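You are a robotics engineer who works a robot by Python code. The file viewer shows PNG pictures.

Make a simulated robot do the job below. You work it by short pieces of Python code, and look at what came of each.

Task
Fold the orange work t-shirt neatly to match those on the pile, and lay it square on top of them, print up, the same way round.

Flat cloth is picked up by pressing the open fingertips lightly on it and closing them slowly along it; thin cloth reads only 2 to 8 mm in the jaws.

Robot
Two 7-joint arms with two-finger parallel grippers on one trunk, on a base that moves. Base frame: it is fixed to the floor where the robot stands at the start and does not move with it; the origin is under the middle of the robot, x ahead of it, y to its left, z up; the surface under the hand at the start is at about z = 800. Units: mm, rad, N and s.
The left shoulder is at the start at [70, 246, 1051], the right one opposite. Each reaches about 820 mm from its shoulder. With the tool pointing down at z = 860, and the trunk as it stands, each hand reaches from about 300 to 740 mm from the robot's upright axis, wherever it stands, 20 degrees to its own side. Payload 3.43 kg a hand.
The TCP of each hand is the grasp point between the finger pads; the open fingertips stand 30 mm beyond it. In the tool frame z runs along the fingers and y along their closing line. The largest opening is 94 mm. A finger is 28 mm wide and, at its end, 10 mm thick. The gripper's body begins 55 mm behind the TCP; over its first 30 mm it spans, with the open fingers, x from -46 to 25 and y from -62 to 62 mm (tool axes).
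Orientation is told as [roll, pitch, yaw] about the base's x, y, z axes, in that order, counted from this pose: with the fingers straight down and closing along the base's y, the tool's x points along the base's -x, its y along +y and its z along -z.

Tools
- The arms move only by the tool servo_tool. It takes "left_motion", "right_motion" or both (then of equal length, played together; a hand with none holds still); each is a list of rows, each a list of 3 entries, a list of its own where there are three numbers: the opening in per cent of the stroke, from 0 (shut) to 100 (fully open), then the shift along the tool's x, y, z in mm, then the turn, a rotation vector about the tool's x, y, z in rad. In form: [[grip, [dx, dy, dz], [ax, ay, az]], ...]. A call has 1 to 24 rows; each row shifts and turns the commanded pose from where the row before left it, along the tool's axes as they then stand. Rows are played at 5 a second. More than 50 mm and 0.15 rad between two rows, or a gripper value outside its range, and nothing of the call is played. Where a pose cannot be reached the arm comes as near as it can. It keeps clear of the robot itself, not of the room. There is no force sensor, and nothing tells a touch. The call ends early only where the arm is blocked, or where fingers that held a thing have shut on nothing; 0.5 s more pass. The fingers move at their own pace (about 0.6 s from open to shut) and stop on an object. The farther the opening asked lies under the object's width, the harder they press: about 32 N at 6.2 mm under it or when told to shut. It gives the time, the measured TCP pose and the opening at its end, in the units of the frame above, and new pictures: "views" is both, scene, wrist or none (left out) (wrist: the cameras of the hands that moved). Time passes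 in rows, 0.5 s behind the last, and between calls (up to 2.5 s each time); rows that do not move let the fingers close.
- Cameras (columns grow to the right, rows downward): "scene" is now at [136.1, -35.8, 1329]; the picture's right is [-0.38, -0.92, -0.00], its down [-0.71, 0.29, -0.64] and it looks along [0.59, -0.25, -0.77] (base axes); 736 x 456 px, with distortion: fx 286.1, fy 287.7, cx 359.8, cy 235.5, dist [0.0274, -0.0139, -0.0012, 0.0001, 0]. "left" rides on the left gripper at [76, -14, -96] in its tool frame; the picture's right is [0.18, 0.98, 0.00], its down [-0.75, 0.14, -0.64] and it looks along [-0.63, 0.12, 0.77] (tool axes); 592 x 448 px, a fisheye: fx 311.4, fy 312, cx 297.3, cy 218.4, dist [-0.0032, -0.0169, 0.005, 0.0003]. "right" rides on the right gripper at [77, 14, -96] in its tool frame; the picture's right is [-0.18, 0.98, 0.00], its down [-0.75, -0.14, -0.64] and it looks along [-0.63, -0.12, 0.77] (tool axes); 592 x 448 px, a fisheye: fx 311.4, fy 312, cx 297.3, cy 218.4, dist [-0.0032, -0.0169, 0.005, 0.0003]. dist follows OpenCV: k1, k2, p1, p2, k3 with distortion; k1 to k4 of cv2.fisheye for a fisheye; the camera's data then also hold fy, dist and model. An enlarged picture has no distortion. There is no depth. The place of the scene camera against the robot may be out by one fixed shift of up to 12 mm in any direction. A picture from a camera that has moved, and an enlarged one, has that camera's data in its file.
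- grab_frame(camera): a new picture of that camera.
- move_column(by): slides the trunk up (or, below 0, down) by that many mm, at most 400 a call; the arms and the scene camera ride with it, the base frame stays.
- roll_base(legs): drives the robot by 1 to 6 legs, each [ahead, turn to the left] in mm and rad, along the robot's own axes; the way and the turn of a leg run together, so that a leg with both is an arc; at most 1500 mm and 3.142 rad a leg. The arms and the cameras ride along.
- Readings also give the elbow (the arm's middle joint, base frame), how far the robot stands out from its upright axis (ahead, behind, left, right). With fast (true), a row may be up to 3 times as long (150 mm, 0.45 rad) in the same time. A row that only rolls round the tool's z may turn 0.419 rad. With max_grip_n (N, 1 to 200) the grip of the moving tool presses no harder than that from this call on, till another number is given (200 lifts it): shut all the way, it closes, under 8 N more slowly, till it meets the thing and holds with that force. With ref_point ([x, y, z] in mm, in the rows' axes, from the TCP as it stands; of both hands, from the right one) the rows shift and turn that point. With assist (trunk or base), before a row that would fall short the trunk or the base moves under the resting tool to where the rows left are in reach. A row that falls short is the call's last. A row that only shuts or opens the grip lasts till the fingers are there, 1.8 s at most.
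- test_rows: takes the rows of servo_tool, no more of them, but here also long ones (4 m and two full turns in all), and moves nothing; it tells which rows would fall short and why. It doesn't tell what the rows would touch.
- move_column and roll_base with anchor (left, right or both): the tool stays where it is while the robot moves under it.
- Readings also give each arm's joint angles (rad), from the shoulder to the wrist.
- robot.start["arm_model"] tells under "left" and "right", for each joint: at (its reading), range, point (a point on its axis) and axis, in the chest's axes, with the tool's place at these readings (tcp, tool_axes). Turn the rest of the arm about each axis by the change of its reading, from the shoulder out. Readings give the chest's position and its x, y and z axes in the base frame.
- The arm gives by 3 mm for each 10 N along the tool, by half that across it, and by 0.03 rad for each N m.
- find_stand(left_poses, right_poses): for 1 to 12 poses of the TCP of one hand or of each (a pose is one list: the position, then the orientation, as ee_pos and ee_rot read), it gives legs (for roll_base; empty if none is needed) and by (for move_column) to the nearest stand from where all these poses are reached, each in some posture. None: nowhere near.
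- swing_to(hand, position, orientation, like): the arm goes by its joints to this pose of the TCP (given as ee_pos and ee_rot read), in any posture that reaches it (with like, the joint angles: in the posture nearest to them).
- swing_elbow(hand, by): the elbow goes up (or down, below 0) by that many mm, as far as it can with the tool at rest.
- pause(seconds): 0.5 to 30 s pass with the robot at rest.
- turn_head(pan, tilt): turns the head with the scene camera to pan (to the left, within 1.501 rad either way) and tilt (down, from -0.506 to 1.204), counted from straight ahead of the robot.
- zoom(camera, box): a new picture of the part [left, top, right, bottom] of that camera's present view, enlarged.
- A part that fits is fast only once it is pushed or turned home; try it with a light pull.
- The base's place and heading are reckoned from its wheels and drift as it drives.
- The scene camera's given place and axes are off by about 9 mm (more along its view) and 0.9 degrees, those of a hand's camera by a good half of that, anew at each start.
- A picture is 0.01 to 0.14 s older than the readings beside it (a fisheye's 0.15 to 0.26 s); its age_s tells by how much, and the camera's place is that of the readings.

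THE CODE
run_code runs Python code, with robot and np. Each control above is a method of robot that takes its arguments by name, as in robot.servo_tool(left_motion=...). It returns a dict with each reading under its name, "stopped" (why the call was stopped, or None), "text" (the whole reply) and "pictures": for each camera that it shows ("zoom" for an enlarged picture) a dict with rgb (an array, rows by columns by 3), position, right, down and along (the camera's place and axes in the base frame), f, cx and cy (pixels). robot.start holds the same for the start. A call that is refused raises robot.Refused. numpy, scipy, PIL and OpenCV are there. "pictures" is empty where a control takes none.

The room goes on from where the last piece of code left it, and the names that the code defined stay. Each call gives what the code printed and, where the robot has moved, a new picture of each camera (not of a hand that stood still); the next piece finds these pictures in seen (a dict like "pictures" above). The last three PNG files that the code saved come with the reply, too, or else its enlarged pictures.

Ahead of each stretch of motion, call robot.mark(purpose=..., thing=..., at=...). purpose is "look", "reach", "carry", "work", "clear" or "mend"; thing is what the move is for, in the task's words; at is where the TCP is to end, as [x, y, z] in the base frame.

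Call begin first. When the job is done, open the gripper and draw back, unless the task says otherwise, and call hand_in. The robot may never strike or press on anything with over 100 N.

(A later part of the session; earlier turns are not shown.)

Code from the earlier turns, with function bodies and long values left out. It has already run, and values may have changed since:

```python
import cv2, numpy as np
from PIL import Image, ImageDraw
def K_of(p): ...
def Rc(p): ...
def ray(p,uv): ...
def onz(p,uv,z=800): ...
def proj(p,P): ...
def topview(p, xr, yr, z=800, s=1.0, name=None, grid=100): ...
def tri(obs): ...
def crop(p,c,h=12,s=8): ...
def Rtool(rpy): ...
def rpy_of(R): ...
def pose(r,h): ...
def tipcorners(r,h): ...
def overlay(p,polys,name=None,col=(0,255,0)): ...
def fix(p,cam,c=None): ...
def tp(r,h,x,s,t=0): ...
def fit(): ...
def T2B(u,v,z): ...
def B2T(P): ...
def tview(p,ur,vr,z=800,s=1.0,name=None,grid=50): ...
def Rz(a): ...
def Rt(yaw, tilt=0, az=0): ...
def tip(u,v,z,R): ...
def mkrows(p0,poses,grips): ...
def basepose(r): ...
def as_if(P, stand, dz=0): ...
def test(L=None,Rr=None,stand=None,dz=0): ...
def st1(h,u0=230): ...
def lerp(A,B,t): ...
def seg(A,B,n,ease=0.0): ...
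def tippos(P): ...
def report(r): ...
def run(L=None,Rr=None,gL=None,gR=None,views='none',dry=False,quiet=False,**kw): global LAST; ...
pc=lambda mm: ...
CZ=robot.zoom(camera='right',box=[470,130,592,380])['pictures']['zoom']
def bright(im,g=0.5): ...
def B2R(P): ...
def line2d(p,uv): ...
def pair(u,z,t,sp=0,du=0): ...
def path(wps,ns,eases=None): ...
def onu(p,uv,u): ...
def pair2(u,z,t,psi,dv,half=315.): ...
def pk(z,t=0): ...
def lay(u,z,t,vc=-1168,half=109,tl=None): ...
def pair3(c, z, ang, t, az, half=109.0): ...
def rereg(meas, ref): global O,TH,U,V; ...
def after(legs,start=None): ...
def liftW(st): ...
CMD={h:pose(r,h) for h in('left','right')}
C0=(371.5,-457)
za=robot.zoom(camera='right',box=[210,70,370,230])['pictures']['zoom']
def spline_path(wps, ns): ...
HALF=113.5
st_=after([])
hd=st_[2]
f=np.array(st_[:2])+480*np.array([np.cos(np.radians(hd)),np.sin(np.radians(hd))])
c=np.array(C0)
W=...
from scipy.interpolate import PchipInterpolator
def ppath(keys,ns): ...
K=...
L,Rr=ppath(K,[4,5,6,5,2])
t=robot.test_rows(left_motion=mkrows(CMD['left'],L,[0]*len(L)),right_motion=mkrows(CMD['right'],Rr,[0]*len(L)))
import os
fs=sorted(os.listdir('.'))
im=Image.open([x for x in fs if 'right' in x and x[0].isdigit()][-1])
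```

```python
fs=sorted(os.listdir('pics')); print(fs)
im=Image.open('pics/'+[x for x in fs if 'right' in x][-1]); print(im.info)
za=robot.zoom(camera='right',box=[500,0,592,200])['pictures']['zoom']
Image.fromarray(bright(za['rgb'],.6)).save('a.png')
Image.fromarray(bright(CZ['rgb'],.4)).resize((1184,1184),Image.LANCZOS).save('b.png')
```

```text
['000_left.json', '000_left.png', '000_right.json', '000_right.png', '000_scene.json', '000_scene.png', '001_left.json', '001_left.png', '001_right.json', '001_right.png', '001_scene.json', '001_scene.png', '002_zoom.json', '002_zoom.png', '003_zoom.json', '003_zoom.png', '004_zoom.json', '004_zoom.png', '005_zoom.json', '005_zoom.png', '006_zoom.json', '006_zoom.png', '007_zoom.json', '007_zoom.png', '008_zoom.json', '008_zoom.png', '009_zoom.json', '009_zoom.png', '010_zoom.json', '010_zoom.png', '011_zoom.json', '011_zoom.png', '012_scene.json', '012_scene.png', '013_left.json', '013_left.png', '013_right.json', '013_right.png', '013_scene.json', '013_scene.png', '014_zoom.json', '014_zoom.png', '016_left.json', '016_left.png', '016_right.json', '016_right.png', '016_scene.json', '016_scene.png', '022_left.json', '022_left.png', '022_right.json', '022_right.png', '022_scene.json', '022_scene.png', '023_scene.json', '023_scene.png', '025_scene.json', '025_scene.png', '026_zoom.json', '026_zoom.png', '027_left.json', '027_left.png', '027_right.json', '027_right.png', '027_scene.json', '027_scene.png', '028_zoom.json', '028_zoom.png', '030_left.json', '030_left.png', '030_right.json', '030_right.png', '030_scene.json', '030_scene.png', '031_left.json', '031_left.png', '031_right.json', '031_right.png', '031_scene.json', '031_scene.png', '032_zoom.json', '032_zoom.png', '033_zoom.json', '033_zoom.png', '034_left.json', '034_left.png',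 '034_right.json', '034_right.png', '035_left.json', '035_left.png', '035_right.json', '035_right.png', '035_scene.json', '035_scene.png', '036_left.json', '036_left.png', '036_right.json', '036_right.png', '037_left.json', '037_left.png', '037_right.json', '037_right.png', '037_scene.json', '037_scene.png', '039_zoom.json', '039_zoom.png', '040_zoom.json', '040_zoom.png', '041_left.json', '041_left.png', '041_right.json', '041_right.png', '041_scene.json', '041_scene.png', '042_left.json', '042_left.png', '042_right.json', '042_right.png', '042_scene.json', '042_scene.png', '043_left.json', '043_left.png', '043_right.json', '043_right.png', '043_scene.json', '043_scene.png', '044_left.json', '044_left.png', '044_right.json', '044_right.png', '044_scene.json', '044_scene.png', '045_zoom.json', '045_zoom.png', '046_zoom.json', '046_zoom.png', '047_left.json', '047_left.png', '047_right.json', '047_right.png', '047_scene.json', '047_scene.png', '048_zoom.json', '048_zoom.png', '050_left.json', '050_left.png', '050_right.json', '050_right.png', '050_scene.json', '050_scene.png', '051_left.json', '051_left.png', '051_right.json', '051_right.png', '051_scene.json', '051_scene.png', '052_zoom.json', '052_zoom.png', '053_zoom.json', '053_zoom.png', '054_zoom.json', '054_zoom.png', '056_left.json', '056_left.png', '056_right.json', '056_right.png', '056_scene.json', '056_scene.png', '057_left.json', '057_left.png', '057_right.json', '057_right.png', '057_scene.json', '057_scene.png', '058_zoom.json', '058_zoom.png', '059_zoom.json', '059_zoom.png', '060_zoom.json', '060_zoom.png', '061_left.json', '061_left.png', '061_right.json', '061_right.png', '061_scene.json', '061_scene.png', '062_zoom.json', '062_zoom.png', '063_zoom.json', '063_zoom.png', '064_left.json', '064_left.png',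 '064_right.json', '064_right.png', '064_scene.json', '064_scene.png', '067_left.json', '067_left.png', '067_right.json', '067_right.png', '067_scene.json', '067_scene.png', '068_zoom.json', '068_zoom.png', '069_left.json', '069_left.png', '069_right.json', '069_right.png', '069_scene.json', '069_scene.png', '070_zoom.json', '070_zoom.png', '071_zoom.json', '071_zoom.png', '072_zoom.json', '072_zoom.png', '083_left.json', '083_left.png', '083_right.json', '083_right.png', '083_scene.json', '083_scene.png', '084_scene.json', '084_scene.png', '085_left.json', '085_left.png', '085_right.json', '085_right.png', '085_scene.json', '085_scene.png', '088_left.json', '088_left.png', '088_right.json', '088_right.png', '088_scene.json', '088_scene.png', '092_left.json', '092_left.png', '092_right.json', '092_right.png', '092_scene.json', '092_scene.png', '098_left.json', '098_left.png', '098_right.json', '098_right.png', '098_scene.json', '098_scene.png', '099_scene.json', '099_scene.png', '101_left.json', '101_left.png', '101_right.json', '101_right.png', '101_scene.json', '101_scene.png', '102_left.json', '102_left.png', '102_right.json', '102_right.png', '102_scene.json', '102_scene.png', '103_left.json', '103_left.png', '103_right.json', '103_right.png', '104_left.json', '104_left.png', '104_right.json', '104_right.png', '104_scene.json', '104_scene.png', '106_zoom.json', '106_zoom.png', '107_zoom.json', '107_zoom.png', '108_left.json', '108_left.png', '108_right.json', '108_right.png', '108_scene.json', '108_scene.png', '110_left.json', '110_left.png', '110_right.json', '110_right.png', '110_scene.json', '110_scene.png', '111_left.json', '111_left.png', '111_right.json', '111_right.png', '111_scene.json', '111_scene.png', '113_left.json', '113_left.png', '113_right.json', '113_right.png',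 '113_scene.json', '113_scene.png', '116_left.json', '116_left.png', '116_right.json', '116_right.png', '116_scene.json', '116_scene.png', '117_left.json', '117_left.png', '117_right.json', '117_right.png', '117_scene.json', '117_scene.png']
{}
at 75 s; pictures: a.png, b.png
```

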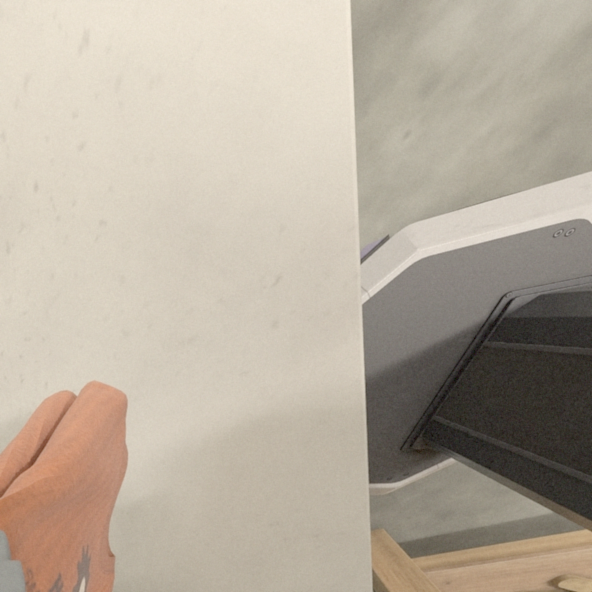

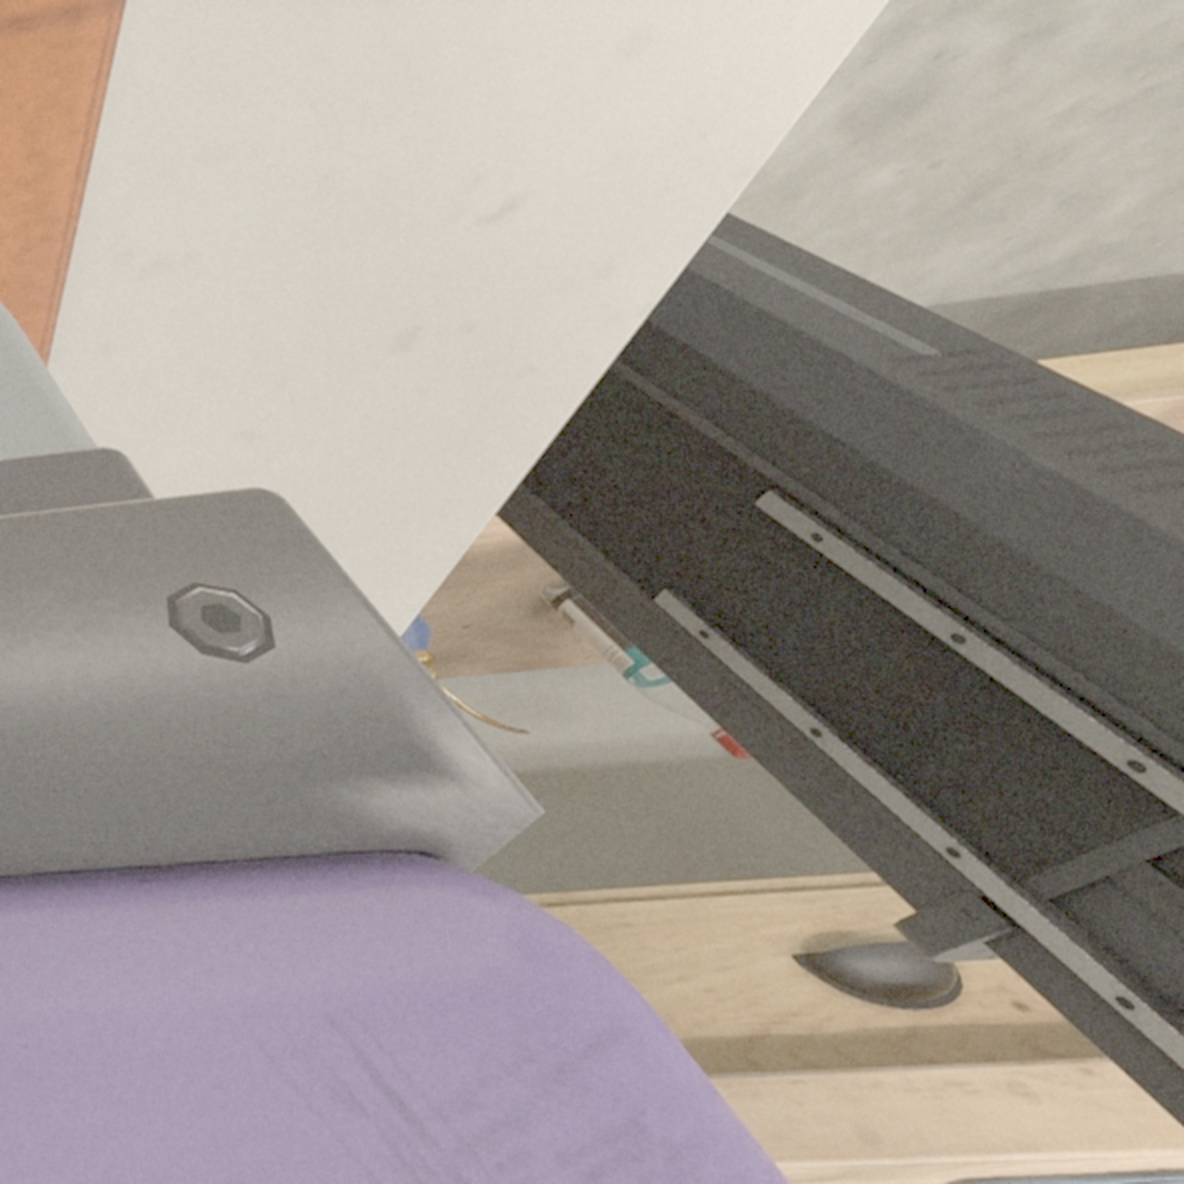

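```python
p=fix(za,'right')
for z in (200,250,300,350,400):
    print(z,B2R(onz(p,[(417,447),(510,298),(395,235),(420,222),(592,172),(372,497),(400,488),(455,461)],z))[:,:2].round().tolist())
print(open('pics/042_right.json').read())
```

```text
200 [[-97.0, 138.0], [-83.0, -106.0], [113.0, -232.0], [88.0, -240.0], [-79.0, -241.0], [-80.0, 254.0], [-116.0, 232.0], [-170.0, 173.0]]
250 [[-74.0, 124.0], [-61.0, -109.0], [126.0, -230.0], [102.0, -237.0], [-57.0, -238.0], [-58.0, 235.0], [-93.0, 214.0], [-144.0, 157.0]]
300 [[-52.0, 110.0], [-39.0, -113.0], [140.0, -228.0], [116.0, -235.0], [-35.0, -235.0], [-36.0, 216.0], [-70.0, 196.0], [-118.0, 142.0]]
350 [[-30.0, 96.0], [-17.0, -116.0], [153.0, -225.0], [131.0, -232.0], [-14.0, -233.0], [-15.0, 197.0], [-47.0, 178.0], [-93.0, 126.0]]
400 [[-7.0, 82.0], [4.0, -119.0], [166.0, -223.0], [145.0, -229.0], [8.0, -230.0], [7.0, 178.0], [-23.0, 159.0], [-67.0, 110.0]]
{"position": [490.0, -604.2, 1196.4], "right": [-0.8859, 0.3546, -0.2993], "down": [0.0797, 0.7517, 0.6546], "along": [0.4571, 0.5561, -0.6942], "f": 311.4, "cx": 297.3, "cy": 218.4, "fy": 312.0, "dist": [-0.0032, -0.0169, 0.005, 0.0003], "model": "fisheye", "age_s": 0.207}
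at 75 s; pictures: none, as the robot has not moved
```

```python
st_=after([]); 
legs=[[0,float(np.radians(-88-st_[2]))],[430,0.0],[float(173*np.radians(58)),float(np.radians(58))]]
print(after(legs),after(legs+[[173*np.radians(24),np.radians(24)]]))
robot.mark(purpose='carry',thing='folded orange t-shirt to the pile',at=T2B(400,-1055,1240).tolist())
r=robot.roll_base(legs=legs); LAST=r; print(r['stopped'],after([]))
CMD={h:pose(r,h) for h in('left','right')}; report(r)
S7=r['pictures']['scene']
tview(fix(S7,'scene'),(-100,850),(-1600,-600),800,1.0,'c.png')
```

```text
(np.float64(-73.2), np.float64(-967.7), np.float64(-30.0)) (np.float64(-4.8), np.float64(-989.9), np.float64(-6.0))
None (np.float64(-50.0), np.float64(-961.0), np.float64(-28.9))
left tip [  425.8 -1105.2  1234.8] meas-cmd [0. 0. 0.] rot err [0. 0. 0.] open 8.0 elbow [ 271. -726. 1401.] q [2.845, 0.501, 0.934, 1.789, -0.483, -1.529, -0.154]
right tip [  314.2 -1303.2  1235.1] meas-cmd [0. 0. 0.] rot err [0. 0. 0.] open 8.2 elbow [   11. -1453.  1266.] q [2.009, 0.648, 1.909, 1.81, -0.628, -2.405, 0.504]
stopped None clock 83.6 chest z 1151.9
at 84 s; pictures: scene, right, left, c.png
```

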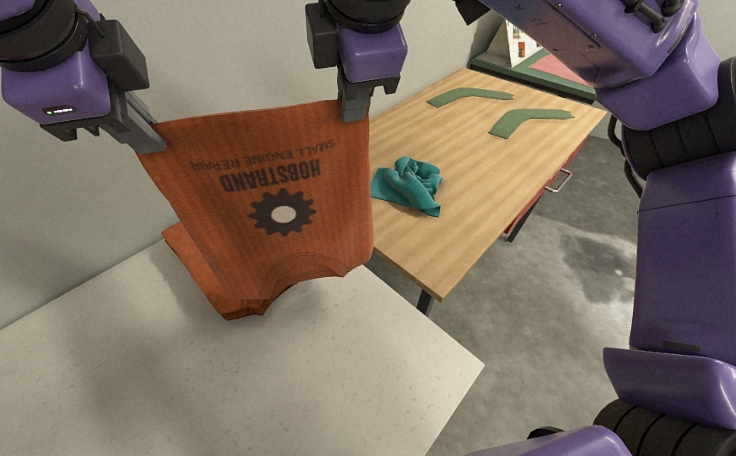

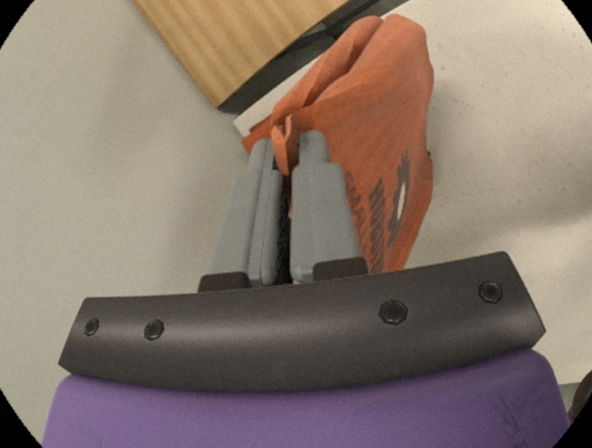

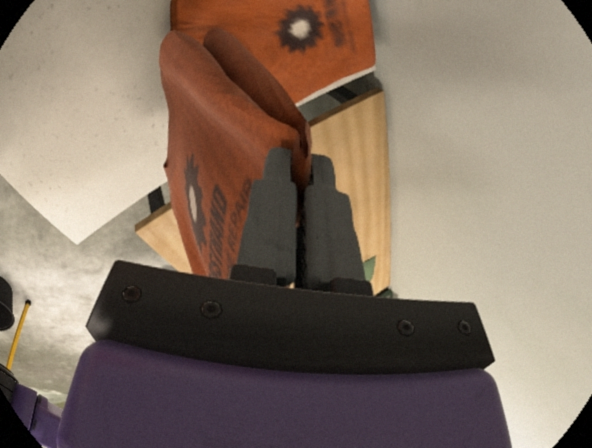

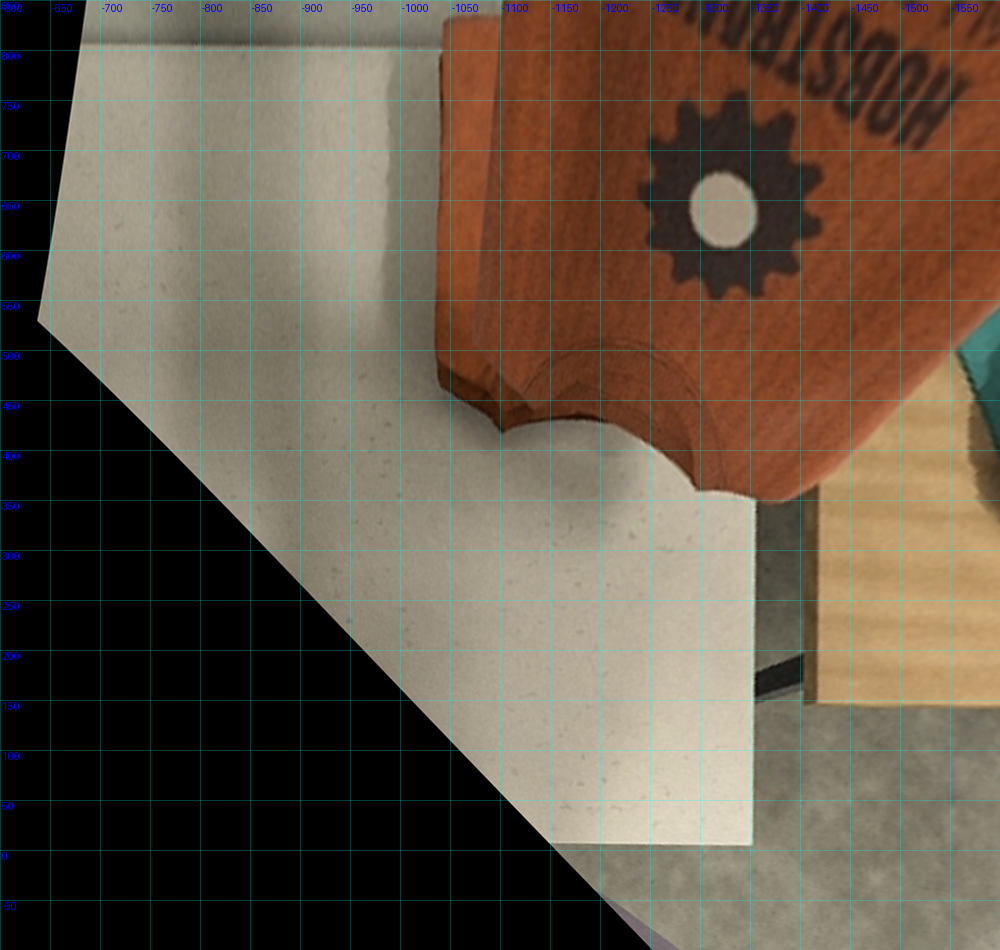

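```python
rereg([(5,-1352),(417,-1102),(464,-1039),(147,-1417),(803,-1040)],[(-8,-1342),(402,-1091),(454,-1031),(135,-1410),(787,-1030)])
print(after([]))
def lay(u,z,t,vc=-1168,ang=90): return pair3((u,vc),z,ang,t,ang-90,HALF)
for d,tn in [(60,20),(66,20),(66,23),(62,17)]:
    st_=after([(d,np.radians(tn))]); th=np.radians(-st_[2]); print(d,tn,st_,'column corner u',round(st_[0]-47*np.cos(th)+112*np.sin(th)))
    for tl in (28,34,40):
        W=[lay(400,1215,28),lay(570,1030,tl),lay(745,868,tl)]
        print(' ',tl,end=' '); t=test([w[0] for w in W],[w[1] for w in W],stand=st_)
```

```text
TH -10.718778438965057 O [457.2 270.4   0. ] res [[0.1, -1.4], [1.6, -1.7], [-3.5, 1.4], [-0.8, 1.8], [2.5, -0.0]]
(np.float64(-63.6), np.float64(-952.6), np.float64(-28.8))
60 20 (np.float64(-7.1), np.float64(-971.8), np.float64(-8.8)) column corner u -36
  28 left hand would fall short: row 3 (row 3: the arm is stretched; short by 3.0 mm and 0.0 rad; the last pose is in reach with the trunk moved by -50.0 mm; with assist the robot looks for a place from which the rows are in reach)
  34 every row is in reach
  40 every row is in reach
66 20 (np.float64(-1.5), np.float64(-973.7), np.float64(-8.8)) column corner u -31
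  28 every row is in reach
  34 every row is in reach
  40 every row is in reach
66 23 (np.float64(-1.0), np.float64(-972.0), np.float64(-5.8)) column corner u -36
  28 left hand would fall short: row 3 (row 3: the arm is stretched; short by 14.0 mm and 0.0 rad; no clear posture reaches the last pose from here; it does with the base 100.0 mm ahead and 0.0 to the left; it does with the tool turned by [-0.471, -0.122, -0.175] rad about the base axes; with assist the robot looks for a place from which the rows are in reach)
  34 every row is in reach
  40 every row is in reach
62 17 (np.float64(-5.7), np.float64(-974.0), np.float64(-11.8)) column corner u -29
  28 right hand would fall short: row 3 (row 3: the arm is stretched; short by 12.0 mm and 0.0 rad; no clear posture reaches the last pose from here; it does with the base 100.0 mm ahead and 0.0 to the left; it does with the tool turned by [-0.244, -0.471, 0.0] rad about the base axes; with assist the robot looks for a place from which the rows are in reach)
  34 every row is in reach
  40 every row is in reach
at 85 s; pictures: scene
```

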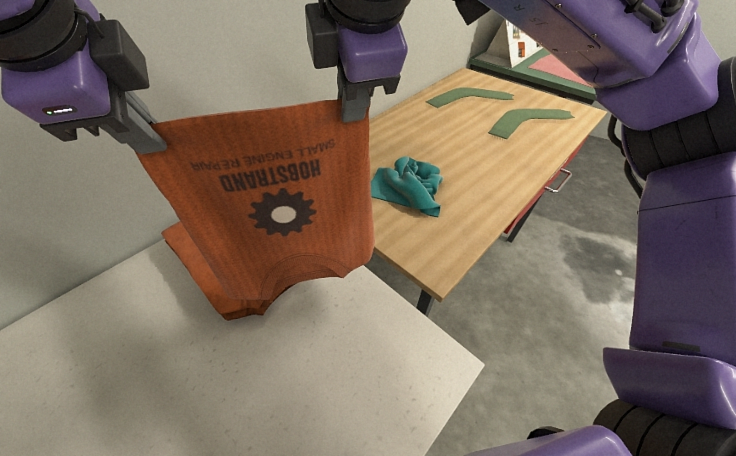

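```python
r=robot.roll_base(legs=[[62,float(np.radians(20))]]); LAST=r; print(r['stopped'],after([]))
CMD={h:pose(r,h) for h in('left','right')}; report(r)
S8=r['pictures']['scene']
tview(fix(S8,'scene'),(-100,850),(-1600,-600),800,1.0,'c.png')
```

```text
None (np.float64(-0.6), np.float64(-977.3), np.float64(-8.9))
left tip [ 490.9 -945.3 1234.8] meas-cmd [0. 0. 0.] rot err [0. 0. 0.] open 8.0 elbow [ 215. -642. 1401.] q [2.845, 0.499, 0.934, 1.789, -0.483, -1.527, -0.154]
right tip [  455.2 -1169.1  1234.8] meas-cmd [0. 0. 0.] rot err [0. 0. 0.] open 8.0 elbow [  224. -1414.  1266.] q [2.009, 0.648, 1.908, 1.81, -0.63, -2.402, 0.503]
stopped None clock 86.4 chest z 1151.9
at 87 s; pictures: scene, right, left, c.png
```

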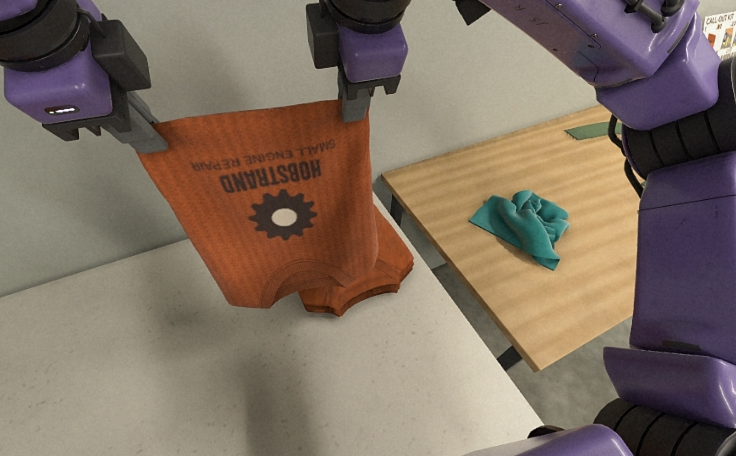

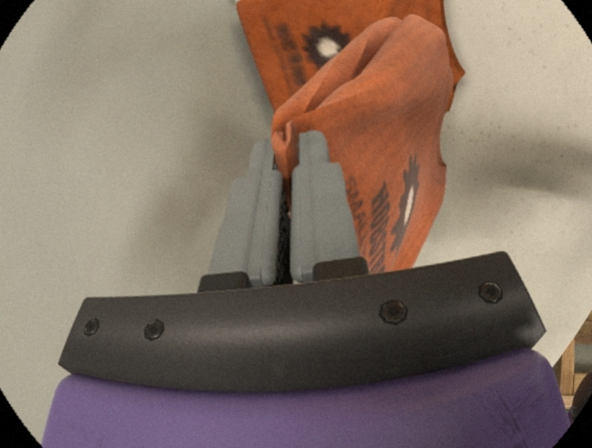

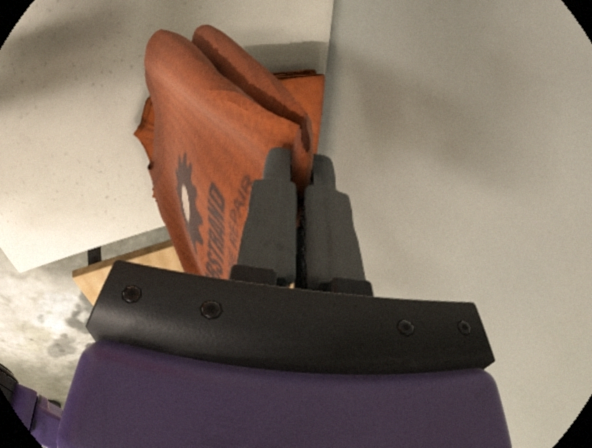

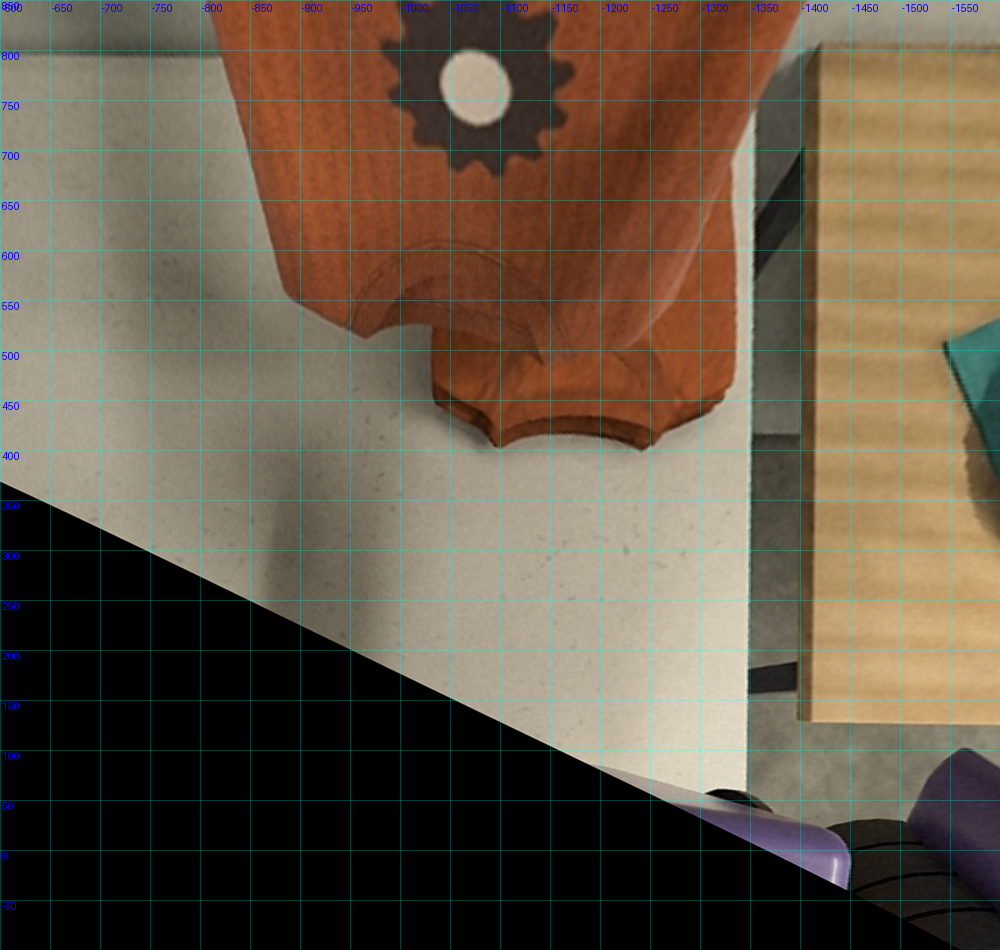

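```python
zs=robot.zoom(camera='scene',box=[210,190,430,330])['pictures']['zoom']
za=robot.zoom(camera='right',box=[225,0,485,200])['pictures']['zoom'];zb=robot.zoom(camera='left',box=[115,10,345,210])['pictures']['zoom']
Image.fromarray(bright(zs['rgb'],.7)).resize((1472,zs['rgb'].shape[0]*2),Image.LANCZOS).save('a.png')
def pad(ims):
    H=max(i.shape[0] for i in ims); return np.hstack([np.pad(i,((0,H-i.shape[0]),(0,0),(0,0))) for i in ims])
Image.fromarray(pad([bright(za['rgb'],.7),bright(zb['rgb'],.6)])).save('b.png')
Image.fromarray(bright(np.hstack([tview(fix(q,c_),(340,820),(-1360,-980),852,1.3) for q,c_ in((zs,'scene'),(za,'right'),(zb,'left'))]),.7)).save('c.png')
```

```text
at 90 s; pictures: a.png, b.png, c.png
```

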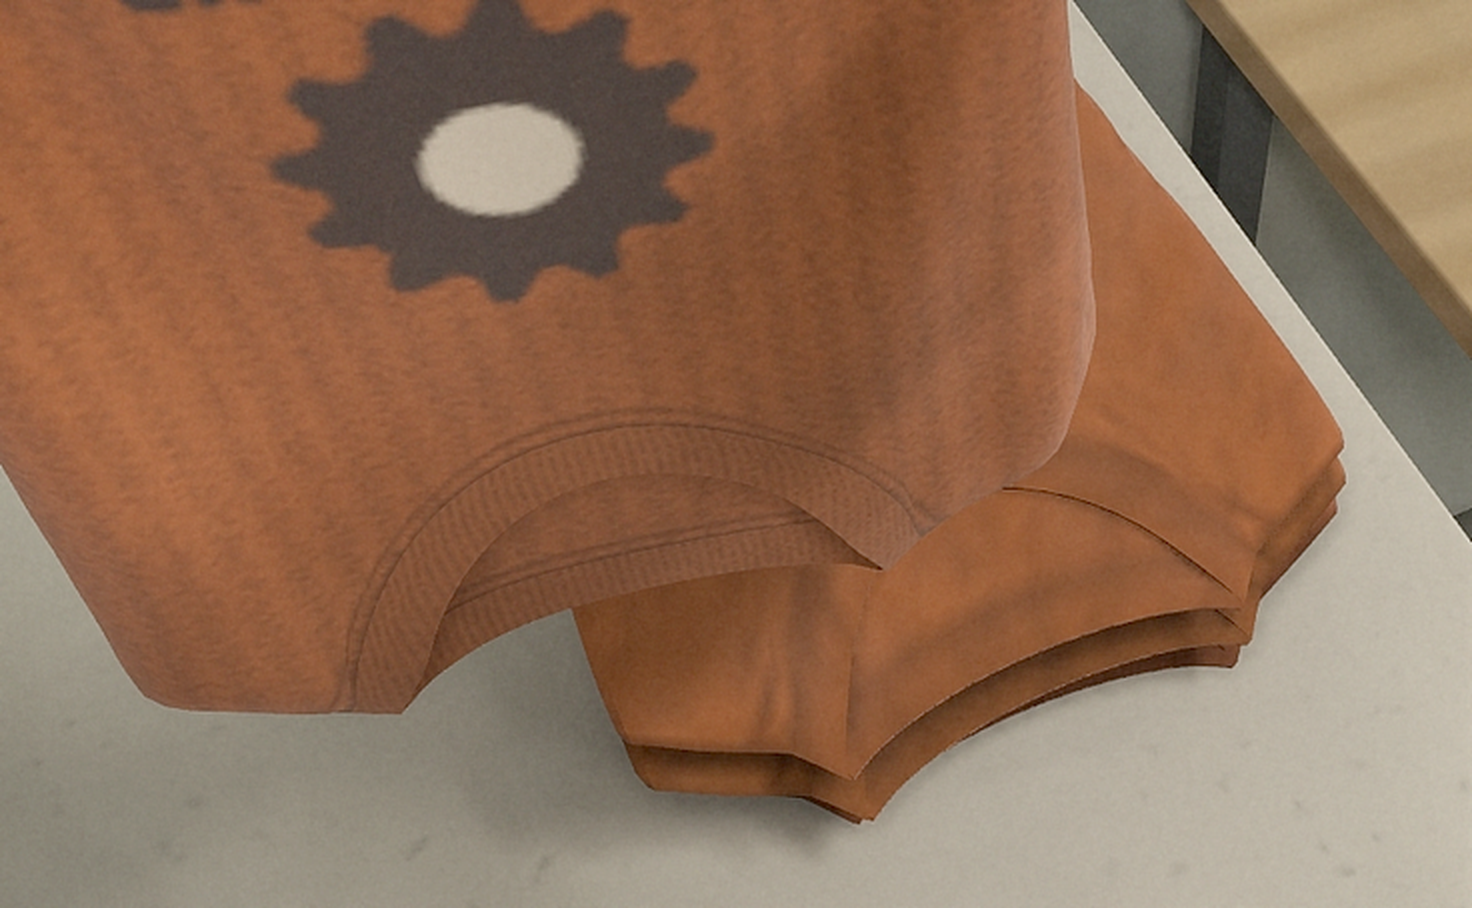

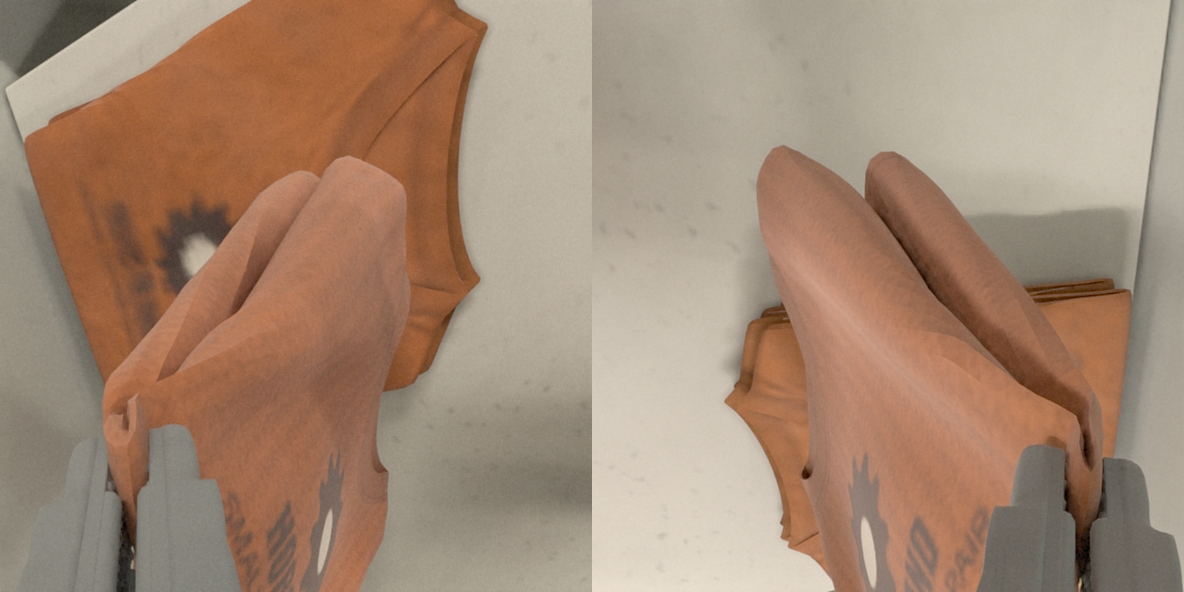

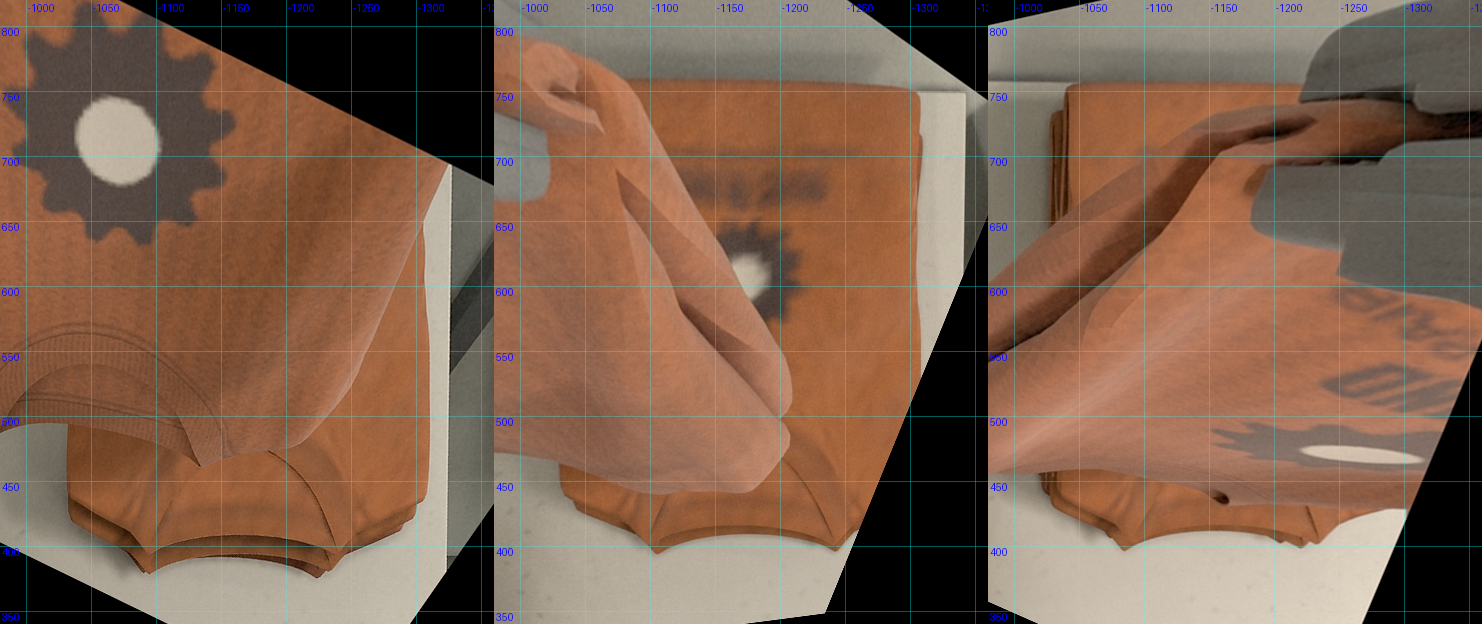

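```python
p=fix(zs,'scene'); ctr=(tippos(CMD['left'])+tippos(CMD['right']))/2; d=tippos(CMD['left'])-tippos(CMD['right']); ang=np.arctan2(d[1],d[0]); print(ctr,np.degrees(ang))
def rel(X):
    x=np.atleast_2d(X)-ctr; f=np.array([np.sin(ang),-np.cos(ang),0]); l=np.array([np.cos(ang),np.sin(ang),0]); return np.c_[x@f,x@l,x[:,2]].round()
for z in (890,900,910): print(z,rel(B2T(onz(p,[(201.5,356),(442,284.5),(72,350),(530,225)],z))).tolist())
X,e=tri([(p,(250,80)),(fix(za,'right'),(326,545)),(fix(zb,'left'),(276,552))]); print('gear',rel(B2T(X)),e)
X,e=tri([(p,(201.5,356)),(fix(za,'right'),(386,472))]); print('left collar tip?',rel(B2T(X)),e)
X,e=tri([(p,(442,284.5)),(fix(zb,'left'),(213,478))]); print('right collar tip?',rel(B2T(X)),e)
print('L cam lobes',[rel(B2T(onz(fix(zb,'left'),[(188,147),(295,152)],z))).tolist() for z in (930,)])
print('R cam lobes',[rel(B2T(onz(fix(za,'right'),[(345,157),(403,190),(305,172)],z))).tolist() for z in (930,)])
```

```text
[  473.04861669 -1057.17454734  1234.79418595] 80.94562858543806
890 [[-29.0, 79.0, -345.0], [-23.0, -74.0, -345.0], [-1.0, 156.0, -345.0], [5.0, -143.0, -345.0]]
900 [[-34.0, 78.0, -335.0], [-29.0, -74.0, -335.0], [-8.0, 152.0, -335.0], [-2.0, -141.0, -335.0]]
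910 [[-40.0, 76.0, -325.0], [-35.0, -73.0, -325.0], [-14.0, 149.0, -325.0], [-8.0, -139.0, -325.0]]
gear [[ -23.    3. -128.]] [0.5429657947902233, 0.5568280393771943, 0.06326974126771624]
left collar tip? [[ -30.   80. -340.]] [1.800987097653139, 1.800987097653166]
right collar tip? [[ -29.  -75. -329.]] [3.392303475387565, 3.3923034753874006]
L cam lobes [[[-23.0, 139.0, -305.0], [33.0, 145.0, -305.0]]]
R cam lobes [[[14.0, -152.0, -305.0], [-20.0, -131.0, -305.0], [38.0, -148.0, -305.0]]]
at 90 s; pictures: none, as the robot has not moved
```

```python
VC=-1169
K=[(ctr[0],ctr[1],1235,np.degrees(ang),28),(385,VC,1212,90,28)]
def epath(K0,K1,n):
    L=[];Rr=[]
    for t in np.arange(1,n+1)/n:
        s=0.5-0.5*np.cos(np.pi*t); u,v,z,a,tl=np.array(K0)*(1-s)+np.array(K1)*s
        A,B=pair3((u,v),z,a,tl,a-90,HALF); L.append(A);Rr.append(B)
    return L,Rr
L,Rr=epath(K[0],K[1],11)
W=[lay(392,1165,28,VC),lay(570,1030,30,VC),lay(730,868,26,VC)]
run(L+[w[0] for w in W],Rr+[w[1] for w in W],dry=True)
robot.mark(purpose='carry',thing='folded orange t-shirt onto the pile',at=W[-1][0][0].tolist())
r=run(L,Rr,views='both')
```

```text
left_motion 14 max step 228.3 0.07
right_motion 14 max step 228.3 0.07
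every row is in reach
left tip [  385.5 -1054.   1211.3] meas-cmd [ 0.5  1.5 -0.7] rot err [-0. -0. -0.] open 8.0 elbow [ 238. -721. 1409.] q [2.7, 0.246, 1.309, 1.785, -0.442, -1.747, 0.501]
right tip [  386.  -1280.7  1212. ] meas-cmd [ 1.   1.9 -0.1] rot err [-0.003 -0.003  0.   ] open 8.0 elbow [  124. -1501.  1208.] q [1.861, 1.138, 2.108, 2.108, -0.527, -2.37, 0.164]
stopped None clock 92.7 chest z 1151.7
at 93 s; pictures: scene, right, left
```

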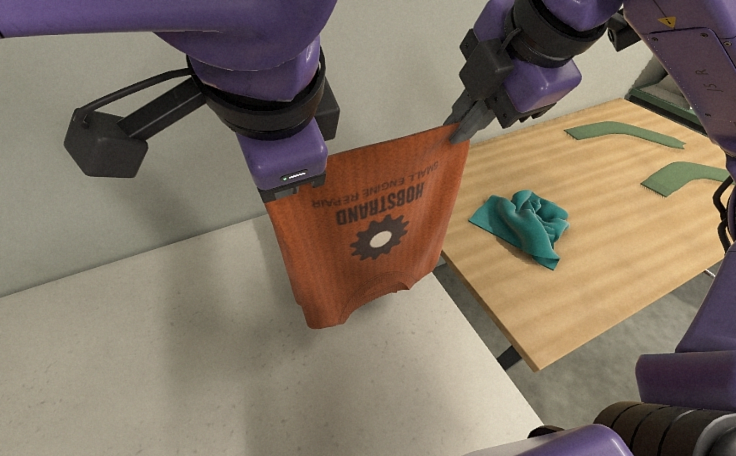

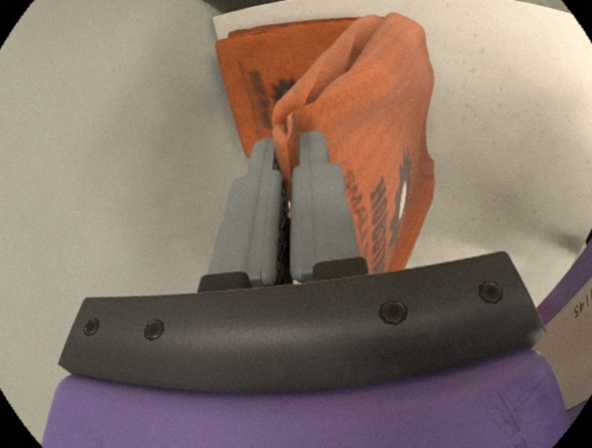

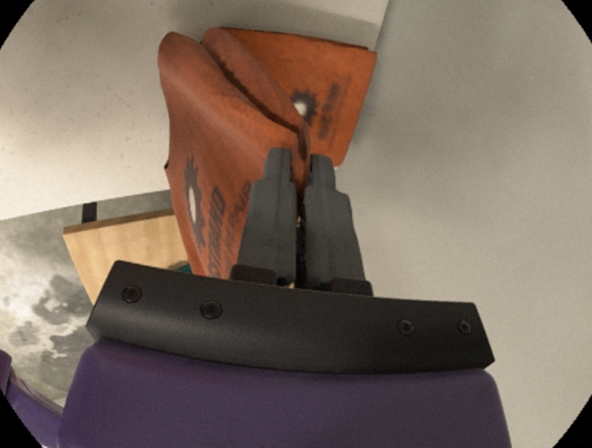

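```python
K=[(385,VC,1212,90,28),(397,VC,1165,90,28),(440,VC,1122,90,28),(540,VC,1037,90,29),(600,VC,985,90,29),(610,VC,976,90,29)]
L,Rr=ppath(K,[3,3,6,4,1])
run(L,Rr,dry=True)
r=run(L,Rr,views='both')
zs=robot.zoom(camera='scene',box=[240,170,440,340])['pictures']['zoom']
za=robot.zoom(camera='right',box=[200,0,592,300])['pictures']['zoom'];zb=robot.zoom(camera='left',box=[0,0,392,300])['pictures']['zoom']
Image.fromarray(bright(zs['rgb'],.7)).resize((1472,zs['rgb'].shape[0]*2),Image.LANCZOS).save('a.png')
Image.fromarray(pad([bright(za['rgb'],.7),bright(zb['rgb'],.6)])).save('b.png')
Image.fromarray(bright(np.hstack([tview(fix(q,c_),(340,820),(-1360,-980),860,1.3) for q,c_ in((zs,'scene'),(za,'right'),(zb,'left'))]),.7)).save('c.png')
```

```text
left_motion 17 max step 22.3 0.004
right_motion 17 max step 22.3 0.004
every row is in reach
left tip [  610.2 -1054.1   975.7] meas-cmd [ 0.3  1.5 -0.2] rot err [-0.001  0.003 -0.001] open 8.0 elbow [ 367. -766. 1273.] q [2.059, 0.147, 1.002, 1.45, -1.175, -1.262, 0.209]
right tip [  610.9 -1280.5   976. ] meas-cmd [1.  2.1 0.1] rot err [-0.001  0.005  0.   ] open 8.0 elbow [  220. -1445.  1103.] q [1.307, 0.775, 1.97, 1.597, -1.552, -1.642, -0.468]
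stopped None clock 97.5 chest z 1151.0
at 99 s; pictures: scene, right, left, a.png, b.png, c.png
```

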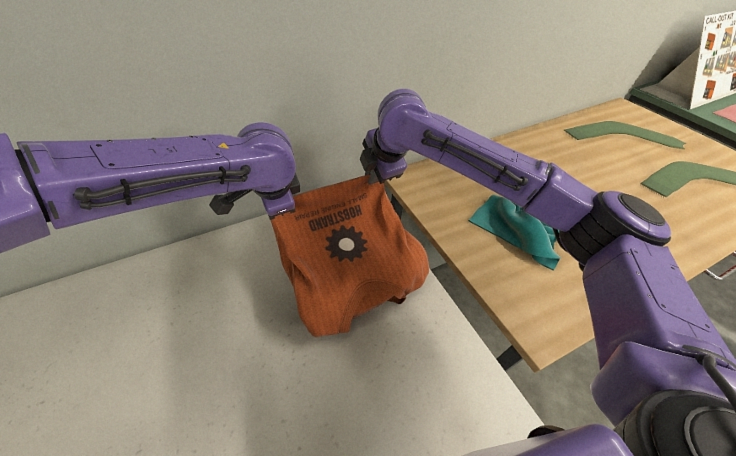

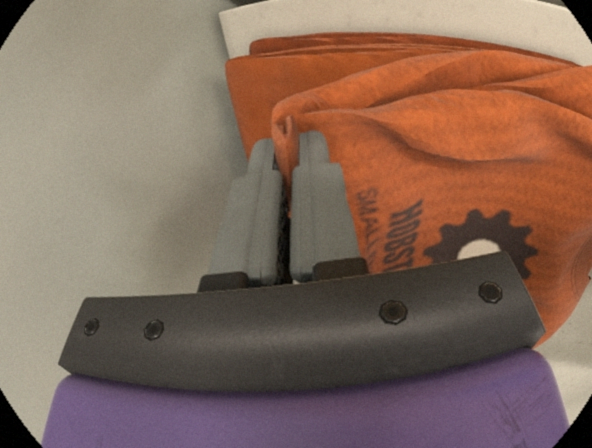

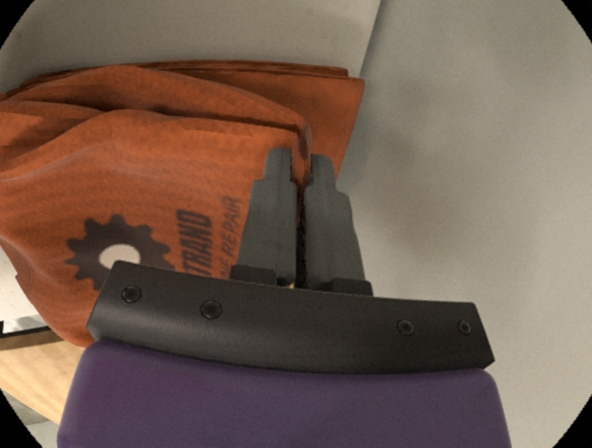

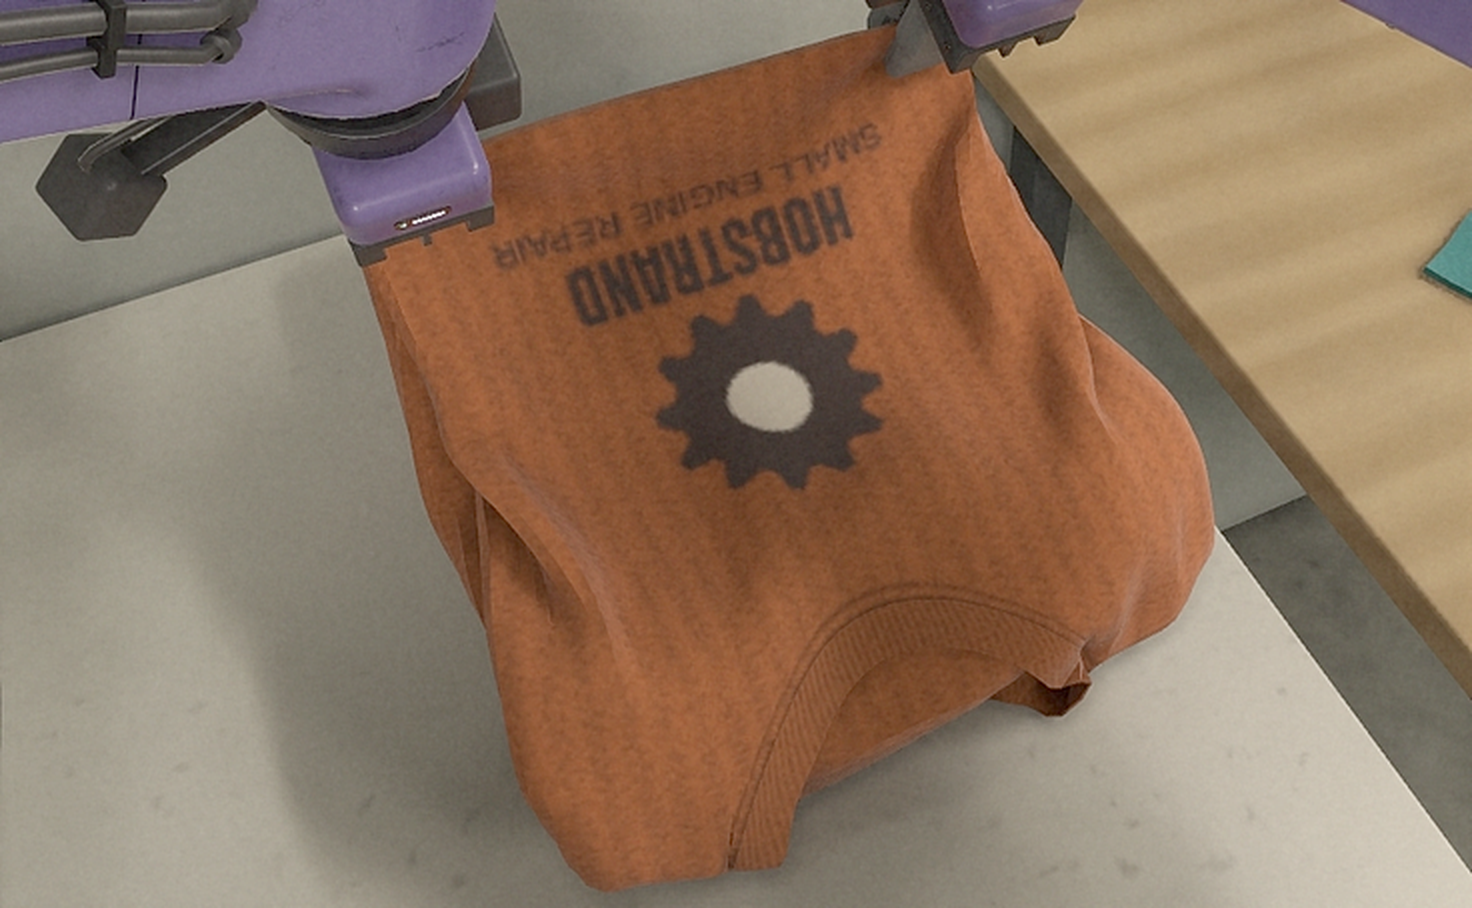

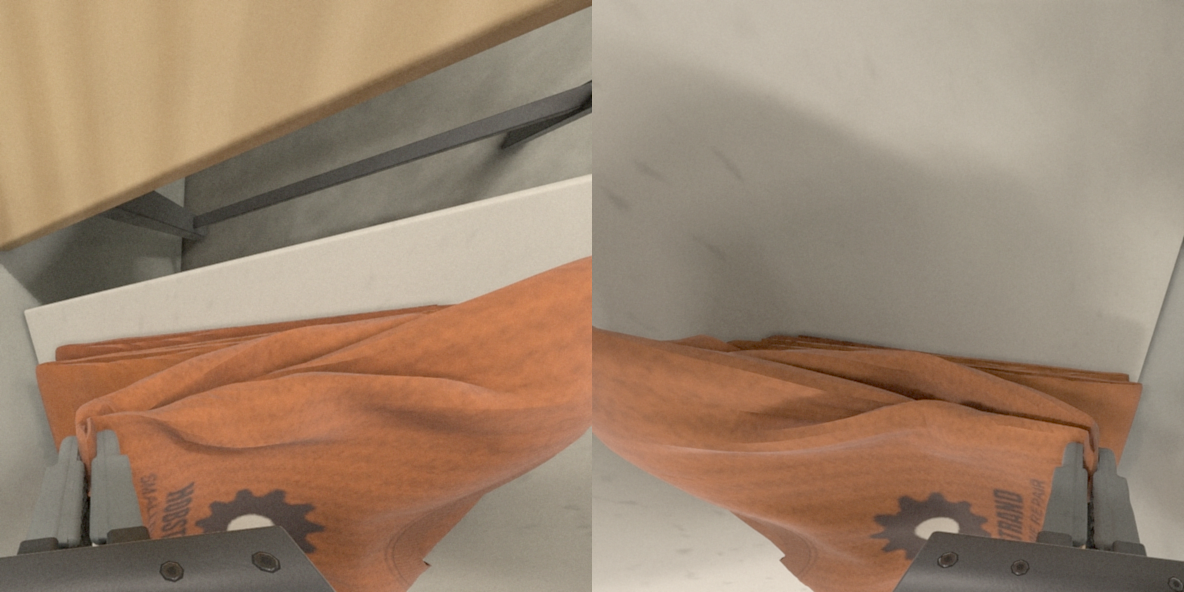

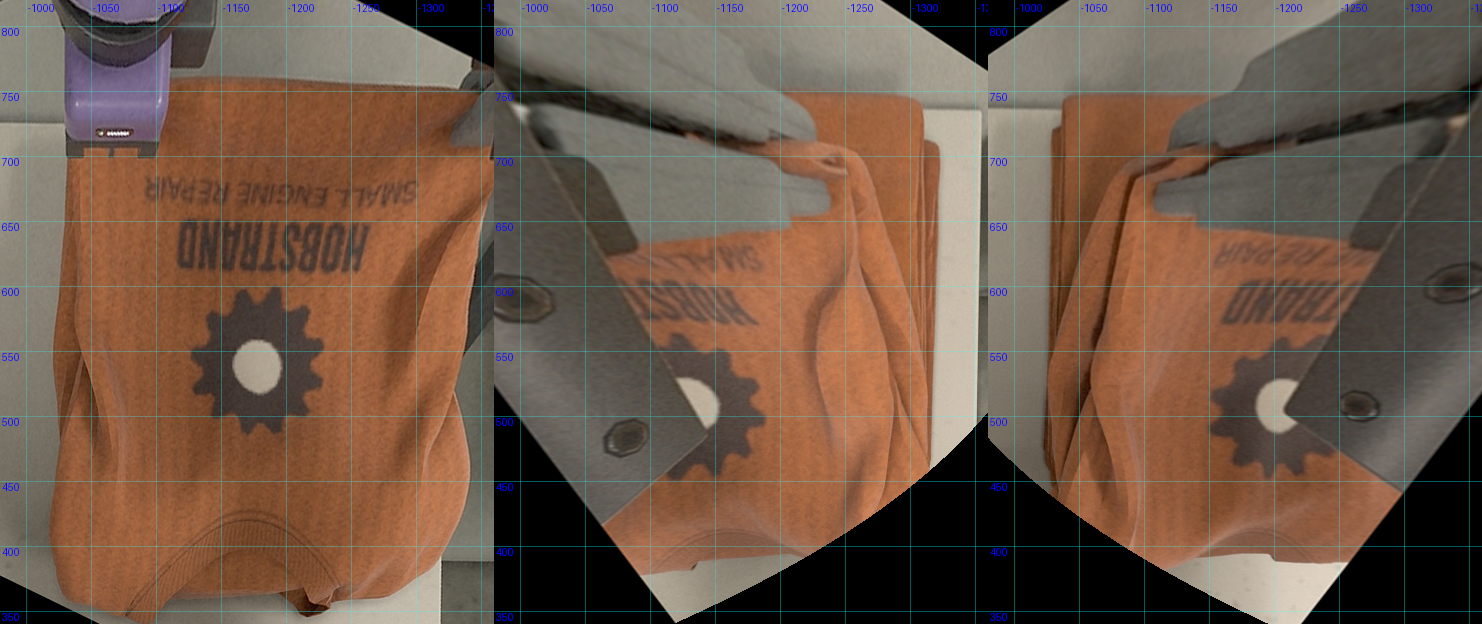

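```python
K=[(610,VC,976,90,29),(622,VC,970,90,29),(690,VC,930,90,28),(712,VC,905,90,27)]
L,Rr=ppath(K,[2,6,3])
run(L,Rr,dry=True)
r=run(L,Rr,views='both')
def look3():
    global zs,za,zb
    zs=robot.zoom(camera='scene',box=[250,170,450,340])['pictures']['zoom']
    za=robot.zoom(camera='right',box=[200,0,592,300])['pictures']['zoom'];zb=robot.zoom(camera='left',box=[0,0,392,300])['pictures']['zoom']
    Image.fromarray(bright(zs['rgb'],.7)).resize((1472,zs['rgb'].shape[0]*2),Image.LANCZOS).save('a.png')
    Image.fromarray(pad([bright(za['rgb'],.7),bright(zb['rgb'],.6)])).save('b.png')
    Image.fromarray(bright(np.hstack([tview(fix(q,c_),(340,820),(-1360,-980),865,1.3) for q,c_ in((zs,'scene'),(za,'right'),(zb,'left'))]),.7)).save('c.png')
look3()
```

```text
left_motion 11 max step 14.9 0.007
right_motion 11 max step 14.9 0.007
every row is in reach
left tip [  712.5 -1054.    904.9] meas-cmd [ 0.5  1.4 -0.1] rot err [ 0.002 -0.    -0.003] open 8.0 elbow [ 382. -823. 1178.] q [1.714, -0.037, 1.019, 0.792, -1.152, -1.196, -0.208]
right tip [  712.2 -1280.9   904.9] meas-cmd [ 0.1  1.7 -0.1] rot err [-0.003 -0.003 -0.002] open 8.0 elbow [  285. -1355.  1089.] q [1.302, 0.389, 1.963, 0.908, -1.696, -1.403, -0.84]
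stopped None clock 104.3 chest z 1152.1
at 105 s; pictures: scene, right, left, a.png, b.png, c.png
```

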